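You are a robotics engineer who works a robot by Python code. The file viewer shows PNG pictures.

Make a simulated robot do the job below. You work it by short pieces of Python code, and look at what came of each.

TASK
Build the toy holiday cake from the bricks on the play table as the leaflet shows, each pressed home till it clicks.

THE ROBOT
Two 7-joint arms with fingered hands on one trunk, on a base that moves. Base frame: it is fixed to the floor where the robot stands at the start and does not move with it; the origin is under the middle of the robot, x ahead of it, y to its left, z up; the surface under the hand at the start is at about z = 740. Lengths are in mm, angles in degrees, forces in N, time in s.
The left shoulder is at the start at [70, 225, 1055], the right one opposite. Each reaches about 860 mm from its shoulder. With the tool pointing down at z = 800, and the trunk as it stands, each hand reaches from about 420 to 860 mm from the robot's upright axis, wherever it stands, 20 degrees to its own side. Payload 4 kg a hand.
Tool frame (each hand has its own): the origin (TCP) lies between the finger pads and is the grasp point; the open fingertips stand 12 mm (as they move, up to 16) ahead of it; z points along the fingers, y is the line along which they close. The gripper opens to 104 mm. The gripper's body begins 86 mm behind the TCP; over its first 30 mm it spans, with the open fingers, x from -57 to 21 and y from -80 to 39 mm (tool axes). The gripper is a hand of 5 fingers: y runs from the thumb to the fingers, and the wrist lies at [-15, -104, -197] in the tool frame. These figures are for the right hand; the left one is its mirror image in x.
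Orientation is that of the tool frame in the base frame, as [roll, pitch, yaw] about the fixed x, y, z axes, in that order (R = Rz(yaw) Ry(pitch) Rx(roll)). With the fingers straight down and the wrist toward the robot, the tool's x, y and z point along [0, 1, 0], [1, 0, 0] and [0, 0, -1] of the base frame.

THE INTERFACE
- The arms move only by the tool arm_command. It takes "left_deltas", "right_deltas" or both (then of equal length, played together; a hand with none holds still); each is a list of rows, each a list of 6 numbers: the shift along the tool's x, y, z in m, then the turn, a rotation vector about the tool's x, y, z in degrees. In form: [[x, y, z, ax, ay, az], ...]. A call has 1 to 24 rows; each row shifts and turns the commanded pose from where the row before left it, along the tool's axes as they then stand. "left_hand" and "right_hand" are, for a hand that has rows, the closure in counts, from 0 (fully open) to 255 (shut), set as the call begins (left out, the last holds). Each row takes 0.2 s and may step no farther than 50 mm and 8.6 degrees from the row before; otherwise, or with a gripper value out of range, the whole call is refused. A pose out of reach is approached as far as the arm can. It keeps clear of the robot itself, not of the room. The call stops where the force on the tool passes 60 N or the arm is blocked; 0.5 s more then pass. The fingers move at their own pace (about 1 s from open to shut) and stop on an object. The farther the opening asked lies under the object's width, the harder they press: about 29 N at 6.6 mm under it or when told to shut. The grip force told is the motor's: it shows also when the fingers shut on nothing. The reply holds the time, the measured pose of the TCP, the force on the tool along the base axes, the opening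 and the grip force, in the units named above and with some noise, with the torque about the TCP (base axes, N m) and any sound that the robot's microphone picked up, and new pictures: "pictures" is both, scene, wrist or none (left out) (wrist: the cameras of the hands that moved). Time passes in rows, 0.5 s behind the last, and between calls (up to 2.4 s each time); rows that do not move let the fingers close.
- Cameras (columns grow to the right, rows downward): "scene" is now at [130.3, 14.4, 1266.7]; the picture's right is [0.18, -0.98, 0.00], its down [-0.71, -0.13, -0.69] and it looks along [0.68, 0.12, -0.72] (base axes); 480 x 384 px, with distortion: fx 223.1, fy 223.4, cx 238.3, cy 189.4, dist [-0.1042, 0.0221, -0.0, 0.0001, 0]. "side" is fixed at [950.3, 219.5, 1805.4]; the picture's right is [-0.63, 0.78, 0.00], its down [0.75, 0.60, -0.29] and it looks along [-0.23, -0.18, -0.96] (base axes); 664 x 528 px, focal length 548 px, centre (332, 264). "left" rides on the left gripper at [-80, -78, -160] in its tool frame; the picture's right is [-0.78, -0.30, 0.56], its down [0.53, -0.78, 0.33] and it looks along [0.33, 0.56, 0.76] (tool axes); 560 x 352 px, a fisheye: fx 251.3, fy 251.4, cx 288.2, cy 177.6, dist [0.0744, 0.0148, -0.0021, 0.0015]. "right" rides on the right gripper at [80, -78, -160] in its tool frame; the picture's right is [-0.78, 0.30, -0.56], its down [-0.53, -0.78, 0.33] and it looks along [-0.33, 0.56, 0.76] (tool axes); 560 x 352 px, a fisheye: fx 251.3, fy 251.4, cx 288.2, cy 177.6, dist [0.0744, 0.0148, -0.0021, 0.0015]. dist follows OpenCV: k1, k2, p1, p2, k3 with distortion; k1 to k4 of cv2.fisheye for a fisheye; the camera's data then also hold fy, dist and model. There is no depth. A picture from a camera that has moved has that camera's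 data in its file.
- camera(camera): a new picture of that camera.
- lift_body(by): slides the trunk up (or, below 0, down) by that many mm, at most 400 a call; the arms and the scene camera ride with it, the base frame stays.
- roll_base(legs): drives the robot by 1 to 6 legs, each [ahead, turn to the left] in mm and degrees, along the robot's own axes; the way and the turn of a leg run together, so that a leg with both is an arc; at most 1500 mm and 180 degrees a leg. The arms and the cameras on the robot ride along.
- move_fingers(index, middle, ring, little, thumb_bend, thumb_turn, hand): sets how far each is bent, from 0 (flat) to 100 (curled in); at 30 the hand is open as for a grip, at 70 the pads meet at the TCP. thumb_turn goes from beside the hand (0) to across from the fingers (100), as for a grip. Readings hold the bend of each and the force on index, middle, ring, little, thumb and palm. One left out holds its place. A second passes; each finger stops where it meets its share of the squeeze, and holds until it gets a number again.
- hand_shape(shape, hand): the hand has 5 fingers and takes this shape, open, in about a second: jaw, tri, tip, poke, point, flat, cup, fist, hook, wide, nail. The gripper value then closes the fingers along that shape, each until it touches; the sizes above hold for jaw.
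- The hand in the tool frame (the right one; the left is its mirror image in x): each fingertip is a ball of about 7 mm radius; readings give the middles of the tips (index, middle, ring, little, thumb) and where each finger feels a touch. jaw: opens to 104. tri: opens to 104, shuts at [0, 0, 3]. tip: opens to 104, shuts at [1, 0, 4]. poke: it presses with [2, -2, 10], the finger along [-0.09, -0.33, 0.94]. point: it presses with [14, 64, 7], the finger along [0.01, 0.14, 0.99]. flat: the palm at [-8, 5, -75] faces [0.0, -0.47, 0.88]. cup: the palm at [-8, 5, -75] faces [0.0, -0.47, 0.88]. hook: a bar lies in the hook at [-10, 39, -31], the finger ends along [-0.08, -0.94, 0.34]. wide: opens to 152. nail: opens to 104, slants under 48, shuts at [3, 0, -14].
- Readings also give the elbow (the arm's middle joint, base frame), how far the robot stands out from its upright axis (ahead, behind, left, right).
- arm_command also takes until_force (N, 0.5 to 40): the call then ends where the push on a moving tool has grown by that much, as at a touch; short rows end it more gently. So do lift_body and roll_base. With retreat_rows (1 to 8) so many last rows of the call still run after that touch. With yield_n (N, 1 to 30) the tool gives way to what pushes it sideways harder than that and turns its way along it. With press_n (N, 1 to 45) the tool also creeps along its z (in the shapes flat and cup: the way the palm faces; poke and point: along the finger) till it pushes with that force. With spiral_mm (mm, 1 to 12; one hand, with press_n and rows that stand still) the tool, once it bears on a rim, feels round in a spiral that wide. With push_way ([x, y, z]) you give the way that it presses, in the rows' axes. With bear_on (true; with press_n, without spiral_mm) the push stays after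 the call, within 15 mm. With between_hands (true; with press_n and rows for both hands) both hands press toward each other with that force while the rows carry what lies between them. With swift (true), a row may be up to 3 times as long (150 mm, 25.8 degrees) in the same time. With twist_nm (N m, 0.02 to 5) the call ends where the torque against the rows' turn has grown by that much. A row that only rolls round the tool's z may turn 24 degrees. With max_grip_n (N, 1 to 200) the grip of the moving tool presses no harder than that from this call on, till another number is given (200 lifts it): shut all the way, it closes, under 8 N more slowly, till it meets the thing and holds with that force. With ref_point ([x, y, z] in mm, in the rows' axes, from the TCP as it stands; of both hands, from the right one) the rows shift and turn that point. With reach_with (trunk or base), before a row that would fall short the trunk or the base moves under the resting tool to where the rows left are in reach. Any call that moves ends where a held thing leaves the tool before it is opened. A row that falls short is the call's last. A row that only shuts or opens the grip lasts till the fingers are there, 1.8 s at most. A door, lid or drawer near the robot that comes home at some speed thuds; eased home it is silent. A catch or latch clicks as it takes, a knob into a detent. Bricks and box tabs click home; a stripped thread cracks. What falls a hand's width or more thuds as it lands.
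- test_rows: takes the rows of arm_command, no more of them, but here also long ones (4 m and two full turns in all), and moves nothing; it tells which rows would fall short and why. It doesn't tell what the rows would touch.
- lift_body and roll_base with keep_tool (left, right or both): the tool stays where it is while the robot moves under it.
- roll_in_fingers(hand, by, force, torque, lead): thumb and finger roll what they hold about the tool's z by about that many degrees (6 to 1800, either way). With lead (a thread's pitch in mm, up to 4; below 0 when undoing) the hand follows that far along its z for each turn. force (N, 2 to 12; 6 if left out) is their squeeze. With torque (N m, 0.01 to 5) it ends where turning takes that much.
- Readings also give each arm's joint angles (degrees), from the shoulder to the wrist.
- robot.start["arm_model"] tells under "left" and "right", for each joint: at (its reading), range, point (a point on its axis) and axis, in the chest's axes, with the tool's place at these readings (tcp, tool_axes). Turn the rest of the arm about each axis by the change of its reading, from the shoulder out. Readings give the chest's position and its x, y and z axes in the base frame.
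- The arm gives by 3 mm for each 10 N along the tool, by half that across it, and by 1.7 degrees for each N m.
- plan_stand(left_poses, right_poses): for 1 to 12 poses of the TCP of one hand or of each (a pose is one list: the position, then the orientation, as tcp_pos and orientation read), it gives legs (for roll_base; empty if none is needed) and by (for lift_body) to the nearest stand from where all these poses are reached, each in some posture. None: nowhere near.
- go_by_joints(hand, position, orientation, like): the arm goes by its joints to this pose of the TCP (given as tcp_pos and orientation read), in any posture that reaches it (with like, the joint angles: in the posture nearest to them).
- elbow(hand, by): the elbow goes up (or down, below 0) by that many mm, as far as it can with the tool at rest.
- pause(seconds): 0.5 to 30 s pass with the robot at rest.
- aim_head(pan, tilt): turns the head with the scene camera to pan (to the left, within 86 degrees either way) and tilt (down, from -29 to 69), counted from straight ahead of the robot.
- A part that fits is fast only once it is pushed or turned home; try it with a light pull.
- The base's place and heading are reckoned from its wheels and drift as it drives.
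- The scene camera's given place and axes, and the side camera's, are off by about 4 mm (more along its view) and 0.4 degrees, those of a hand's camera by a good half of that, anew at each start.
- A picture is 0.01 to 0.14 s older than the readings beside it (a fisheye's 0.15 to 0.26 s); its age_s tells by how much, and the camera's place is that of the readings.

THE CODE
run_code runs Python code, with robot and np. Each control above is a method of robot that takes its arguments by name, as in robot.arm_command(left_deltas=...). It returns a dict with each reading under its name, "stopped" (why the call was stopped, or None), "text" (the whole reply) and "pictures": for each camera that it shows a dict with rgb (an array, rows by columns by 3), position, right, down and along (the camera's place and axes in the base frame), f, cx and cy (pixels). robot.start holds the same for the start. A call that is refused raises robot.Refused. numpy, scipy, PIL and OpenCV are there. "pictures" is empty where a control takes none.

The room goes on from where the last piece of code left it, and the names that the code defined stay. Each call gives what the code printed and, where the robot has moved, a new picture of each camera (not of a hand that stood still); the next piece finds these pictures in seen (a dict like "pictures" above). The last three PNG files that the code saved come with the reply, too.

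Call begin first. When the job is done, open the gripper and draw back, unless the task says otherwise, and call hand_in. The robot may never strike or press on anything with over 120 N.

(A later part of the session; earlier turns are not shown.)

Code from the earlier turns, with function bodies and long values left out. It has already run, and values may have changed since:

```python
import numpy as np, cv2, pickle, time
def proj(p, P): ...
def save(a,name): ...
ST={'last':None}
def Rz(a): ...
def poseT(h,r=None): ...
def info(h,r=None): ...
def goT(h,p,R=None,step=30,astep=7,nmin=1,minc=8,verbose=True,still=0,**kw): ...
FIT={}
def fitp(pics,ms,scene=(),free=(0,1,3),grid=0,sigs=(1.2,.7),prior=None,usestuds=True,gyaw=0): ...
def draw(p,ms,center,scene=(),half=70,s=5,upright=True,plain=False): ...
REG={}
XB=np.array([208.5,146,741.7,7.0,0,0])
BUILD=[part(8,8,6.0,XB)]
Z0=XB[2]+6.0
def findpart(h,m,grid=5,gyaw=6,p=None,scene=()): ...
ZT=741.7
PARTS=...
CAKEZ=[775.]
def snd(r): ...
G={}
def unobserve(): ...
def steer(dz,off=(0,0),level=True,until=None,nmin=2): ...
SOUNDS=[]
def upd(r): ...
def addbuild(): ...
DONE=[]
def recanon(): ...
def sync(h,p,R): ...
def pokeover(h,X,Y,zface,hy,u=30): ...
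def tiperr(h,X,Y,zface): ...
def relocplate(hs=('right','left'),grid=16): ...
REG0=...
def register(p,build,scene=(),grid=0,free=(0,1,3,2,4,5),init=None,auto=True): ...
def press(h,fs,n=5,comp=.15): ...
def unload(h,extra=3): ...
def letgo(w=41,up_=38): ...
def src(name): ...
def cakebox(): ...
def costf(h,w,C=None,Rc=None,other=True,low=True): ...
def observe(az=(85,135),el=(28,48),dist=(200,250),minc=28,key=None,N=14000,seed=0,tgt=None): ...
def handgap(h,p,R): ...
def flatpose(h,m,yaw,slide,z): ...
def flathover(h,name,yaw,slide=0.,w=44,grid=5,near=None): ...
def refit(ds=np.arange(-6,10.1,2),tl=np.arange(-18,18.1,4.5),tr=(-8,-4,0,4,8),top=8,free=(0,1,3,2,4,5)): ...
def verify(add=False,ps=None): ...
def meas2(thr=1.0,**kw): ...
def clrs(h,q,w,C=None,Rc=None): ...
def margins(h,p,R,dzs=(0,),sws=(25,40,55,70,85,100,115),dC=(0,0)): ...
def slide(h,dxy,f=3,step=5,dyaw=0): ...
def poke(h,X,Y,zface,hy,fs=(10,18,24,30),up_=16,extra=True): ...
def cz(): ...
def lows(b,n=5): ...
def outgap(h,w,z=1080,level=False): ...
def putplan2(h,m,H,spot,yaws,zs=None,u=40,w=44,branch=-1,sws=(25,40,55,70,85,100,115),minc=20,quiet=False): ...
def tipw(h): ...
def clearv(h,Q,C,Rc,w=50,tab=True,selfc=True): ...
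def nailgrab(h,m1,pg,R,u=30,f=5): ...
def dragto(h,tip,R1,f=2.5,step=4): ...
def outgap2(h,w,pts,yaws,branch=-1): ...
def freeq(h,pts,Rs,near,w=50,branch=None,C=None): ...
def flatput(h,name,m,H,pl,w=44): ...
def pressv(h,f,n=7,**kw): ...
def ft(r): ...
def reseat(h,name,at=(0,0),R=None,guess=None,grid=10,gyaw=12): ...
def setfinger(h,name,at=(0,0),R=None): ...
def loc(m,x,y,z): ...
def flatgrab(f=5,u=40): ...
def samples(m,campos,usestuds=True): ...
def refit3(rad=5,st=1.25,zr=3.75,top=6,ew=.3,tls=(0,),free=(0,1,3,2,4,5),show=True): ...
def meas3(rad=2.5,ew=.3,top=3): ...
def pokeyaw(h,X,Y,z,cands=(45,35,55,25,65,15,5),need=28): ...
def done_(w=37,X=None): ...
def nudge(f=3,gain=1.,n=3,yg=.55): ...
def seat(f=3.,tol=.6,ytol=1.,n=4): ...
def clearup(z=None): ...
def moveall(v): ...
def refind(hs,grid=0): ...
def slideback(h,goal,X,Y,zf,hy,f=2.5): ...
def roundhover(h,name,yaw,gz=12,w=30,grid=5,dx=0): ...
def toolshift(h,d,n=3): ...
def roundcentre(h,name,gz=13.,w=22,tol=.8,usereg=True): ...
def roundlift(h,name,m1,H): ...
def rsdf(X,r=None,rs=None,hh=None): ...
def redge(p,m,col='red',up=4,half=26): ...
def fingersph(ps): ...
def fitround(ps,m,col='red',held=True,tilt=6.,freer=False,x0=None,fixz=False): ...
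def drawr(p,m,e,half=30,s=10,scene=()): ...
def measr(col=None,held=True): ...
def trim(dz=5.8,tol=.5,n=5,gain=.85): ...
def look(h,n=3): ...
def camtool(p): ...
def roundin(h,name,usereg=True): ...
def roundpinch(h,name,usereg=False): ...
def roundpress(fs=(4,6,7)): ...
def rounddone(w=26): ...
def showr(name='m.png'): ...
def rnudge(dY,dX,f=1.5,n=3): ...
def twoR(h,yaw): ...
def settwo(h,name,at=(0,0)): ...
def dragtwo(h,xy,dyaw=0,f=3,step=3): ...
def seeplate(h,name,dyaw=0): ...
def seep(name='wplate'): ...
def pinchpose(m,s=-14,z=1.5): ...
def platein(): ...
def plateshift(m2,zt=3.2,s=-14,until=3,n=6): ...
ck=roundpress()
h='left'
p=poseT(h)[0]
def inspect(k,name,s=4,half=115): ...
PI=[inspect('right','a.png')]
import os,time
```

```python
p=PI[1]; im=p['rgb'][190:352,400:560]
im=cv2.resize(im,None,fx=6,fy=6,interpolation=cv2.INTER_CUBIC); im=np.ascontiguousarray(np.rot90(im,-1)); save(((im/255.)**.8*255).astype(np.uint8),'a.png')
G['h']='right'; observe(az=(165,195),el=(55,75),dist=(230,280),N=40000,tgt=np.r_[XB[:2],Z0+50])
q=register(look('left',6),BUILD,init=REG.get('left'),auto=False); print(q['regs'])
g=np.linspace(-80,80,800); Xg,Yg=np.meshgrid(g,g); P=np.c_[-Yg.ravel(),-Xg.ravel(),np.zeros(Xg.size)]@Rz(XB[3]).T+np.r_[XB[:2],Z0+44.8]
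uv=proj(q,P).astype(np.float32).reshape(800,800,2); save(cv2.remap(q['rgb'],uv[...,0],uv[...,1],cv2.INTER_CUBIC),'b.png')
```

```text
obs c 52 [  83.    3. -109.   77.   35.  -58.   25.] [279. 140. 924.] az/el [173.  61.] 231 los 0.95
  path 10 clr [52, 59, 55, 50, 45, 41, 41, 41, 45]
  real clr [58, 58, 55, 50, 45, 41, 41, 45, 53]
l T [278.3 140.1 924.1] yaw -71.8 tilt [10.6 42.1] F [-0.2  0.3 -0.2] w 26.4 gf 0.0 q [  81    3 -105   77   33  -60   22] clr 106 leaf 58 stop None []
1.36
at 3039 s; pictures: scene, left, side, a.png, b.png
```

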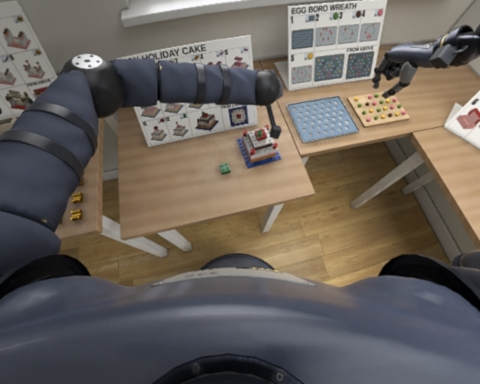

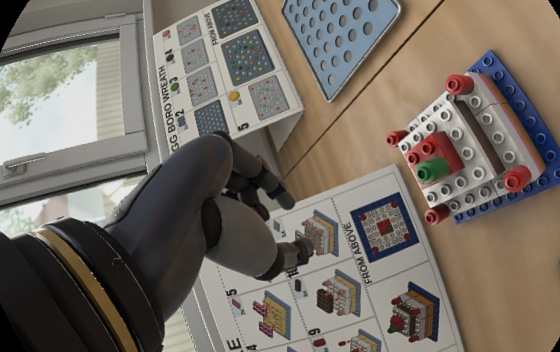

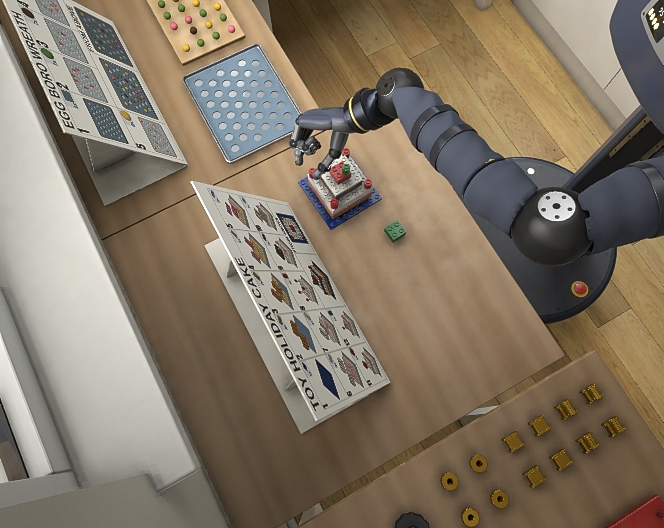

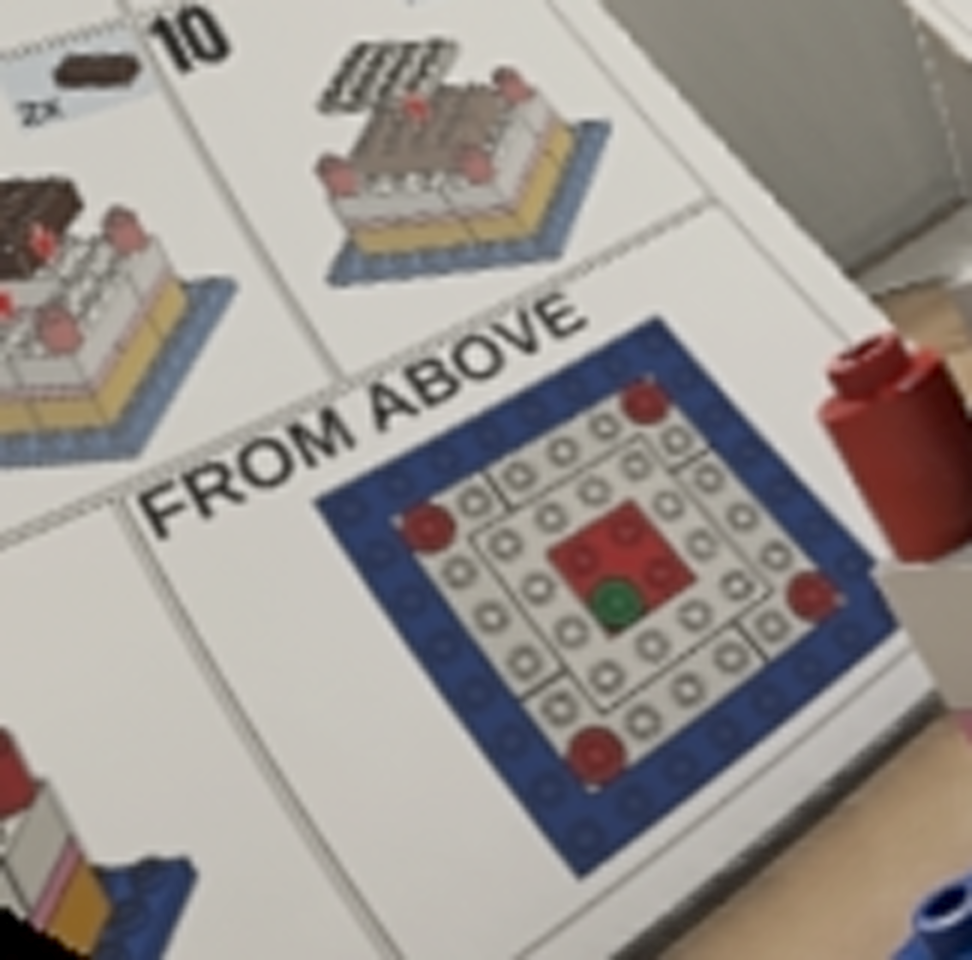

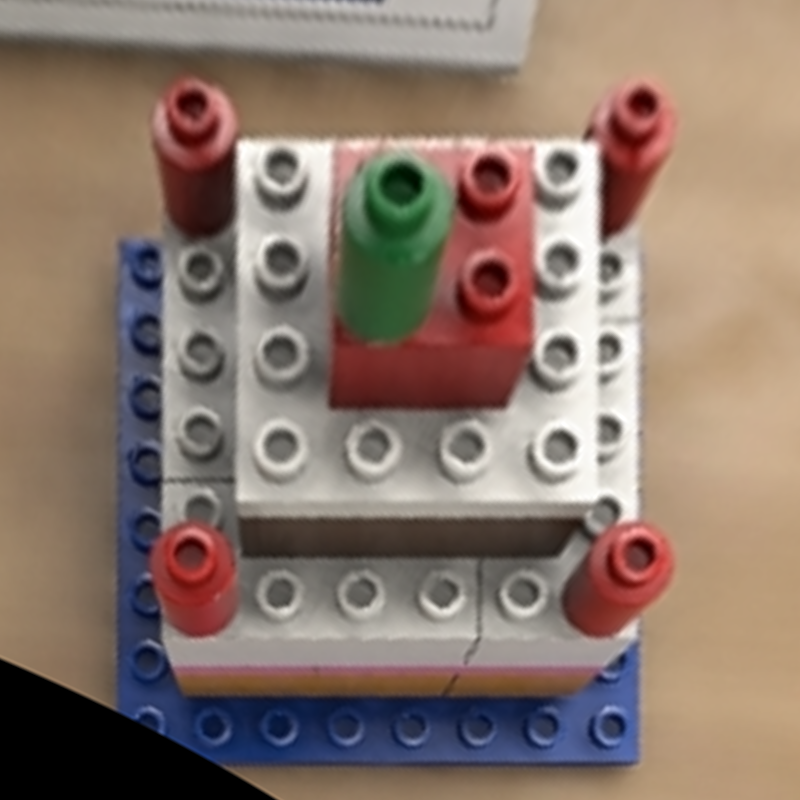

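```python
G['h']='right'; unobserve()
r=upd(robot.arm_command(left_deltas=[[0.]*6]*3,right_deltas=[[0.]*6]*3,left_hand=0,right_hand=0,max_grip_n=200))
upd(robot.pause(seconds=3)); info('left'); info('right'); print(SOUNDS[-2:],snd(ST['last']))
p=look('right',4); q=REG0(p,BUILD,(),4,(0,1,3),None); print(np.round(q['regv'],1),q['regs'],np.round(XB[[0,1,3]],1))
g2,_=findpart('right',PARTS['g2'],p=q)
```

```text
path 12 clr [45, 45, 46, 55, 81, 118, 117, 109, 109, 114, 133]
  real clr [45, 46, 55, 81, 106, 163]
l T [ 169.7  520.  1080.1] yaw -24.8 tilt [-0.3 -0.1] F [ 0.1 -0.1  0.1] w 26.4 gf 0.0 q [ 42  76 -30 135  67 -78  42] clr 164 lkit 6 stop None []
l T [ 169.6  519.8 1080. ] yaw -24.9 tilt [-0.2 -0.1] F [0.1 0.  0. ] w 98.5 gf 0.1 q [ 42  76 -30 135  67 -78  41] clr 163 lkit 6 stop None []
r T [ 121.1 -129.3 1050.8] yaw 15.1 tilt [-0.1  0. ] F [ 0.  -0.1  0.1] w 96.6 gf 0.0 q [ 43  64 -28 100  78 -73  -7] clr 343 leaf 56 stop None []
[(2945.0, 'heard: click'), (3006.0, 'heard: click')] []
[ 1.   2.4  0.  -0.5  0.  -0. ] 1.13 [209.9 138.1   3.9]
  part [155.7 274.1 741.7   2.4] moved [-1.8  0.3 -1.8] s 0.97 [256]
at 3058 s; pictures: scene, right, left, side
```

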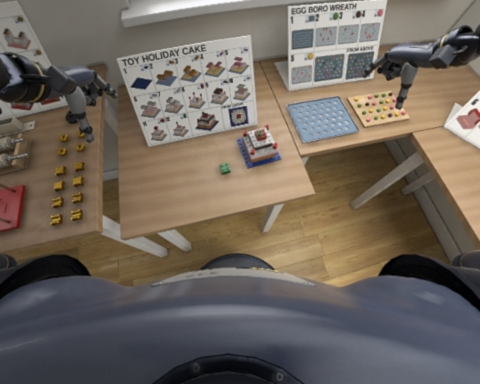

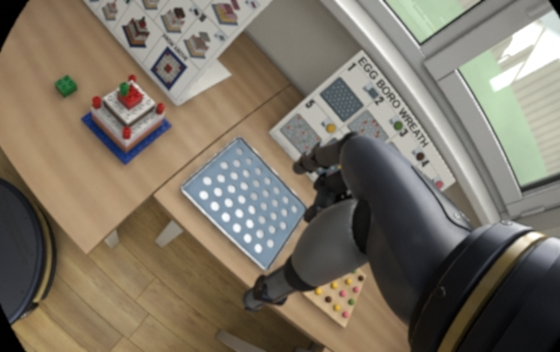

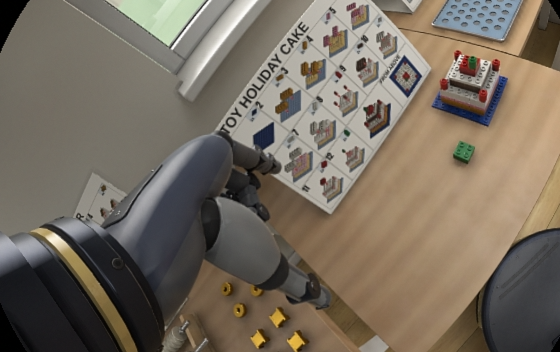

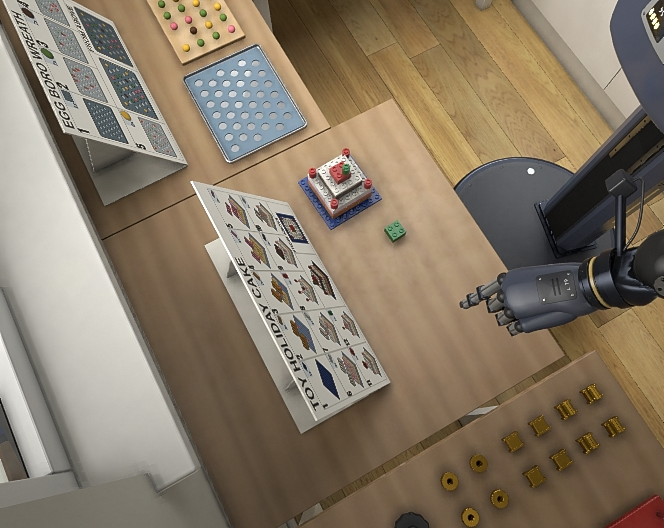

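Request:
hand_in()

```text
Handed in.
```

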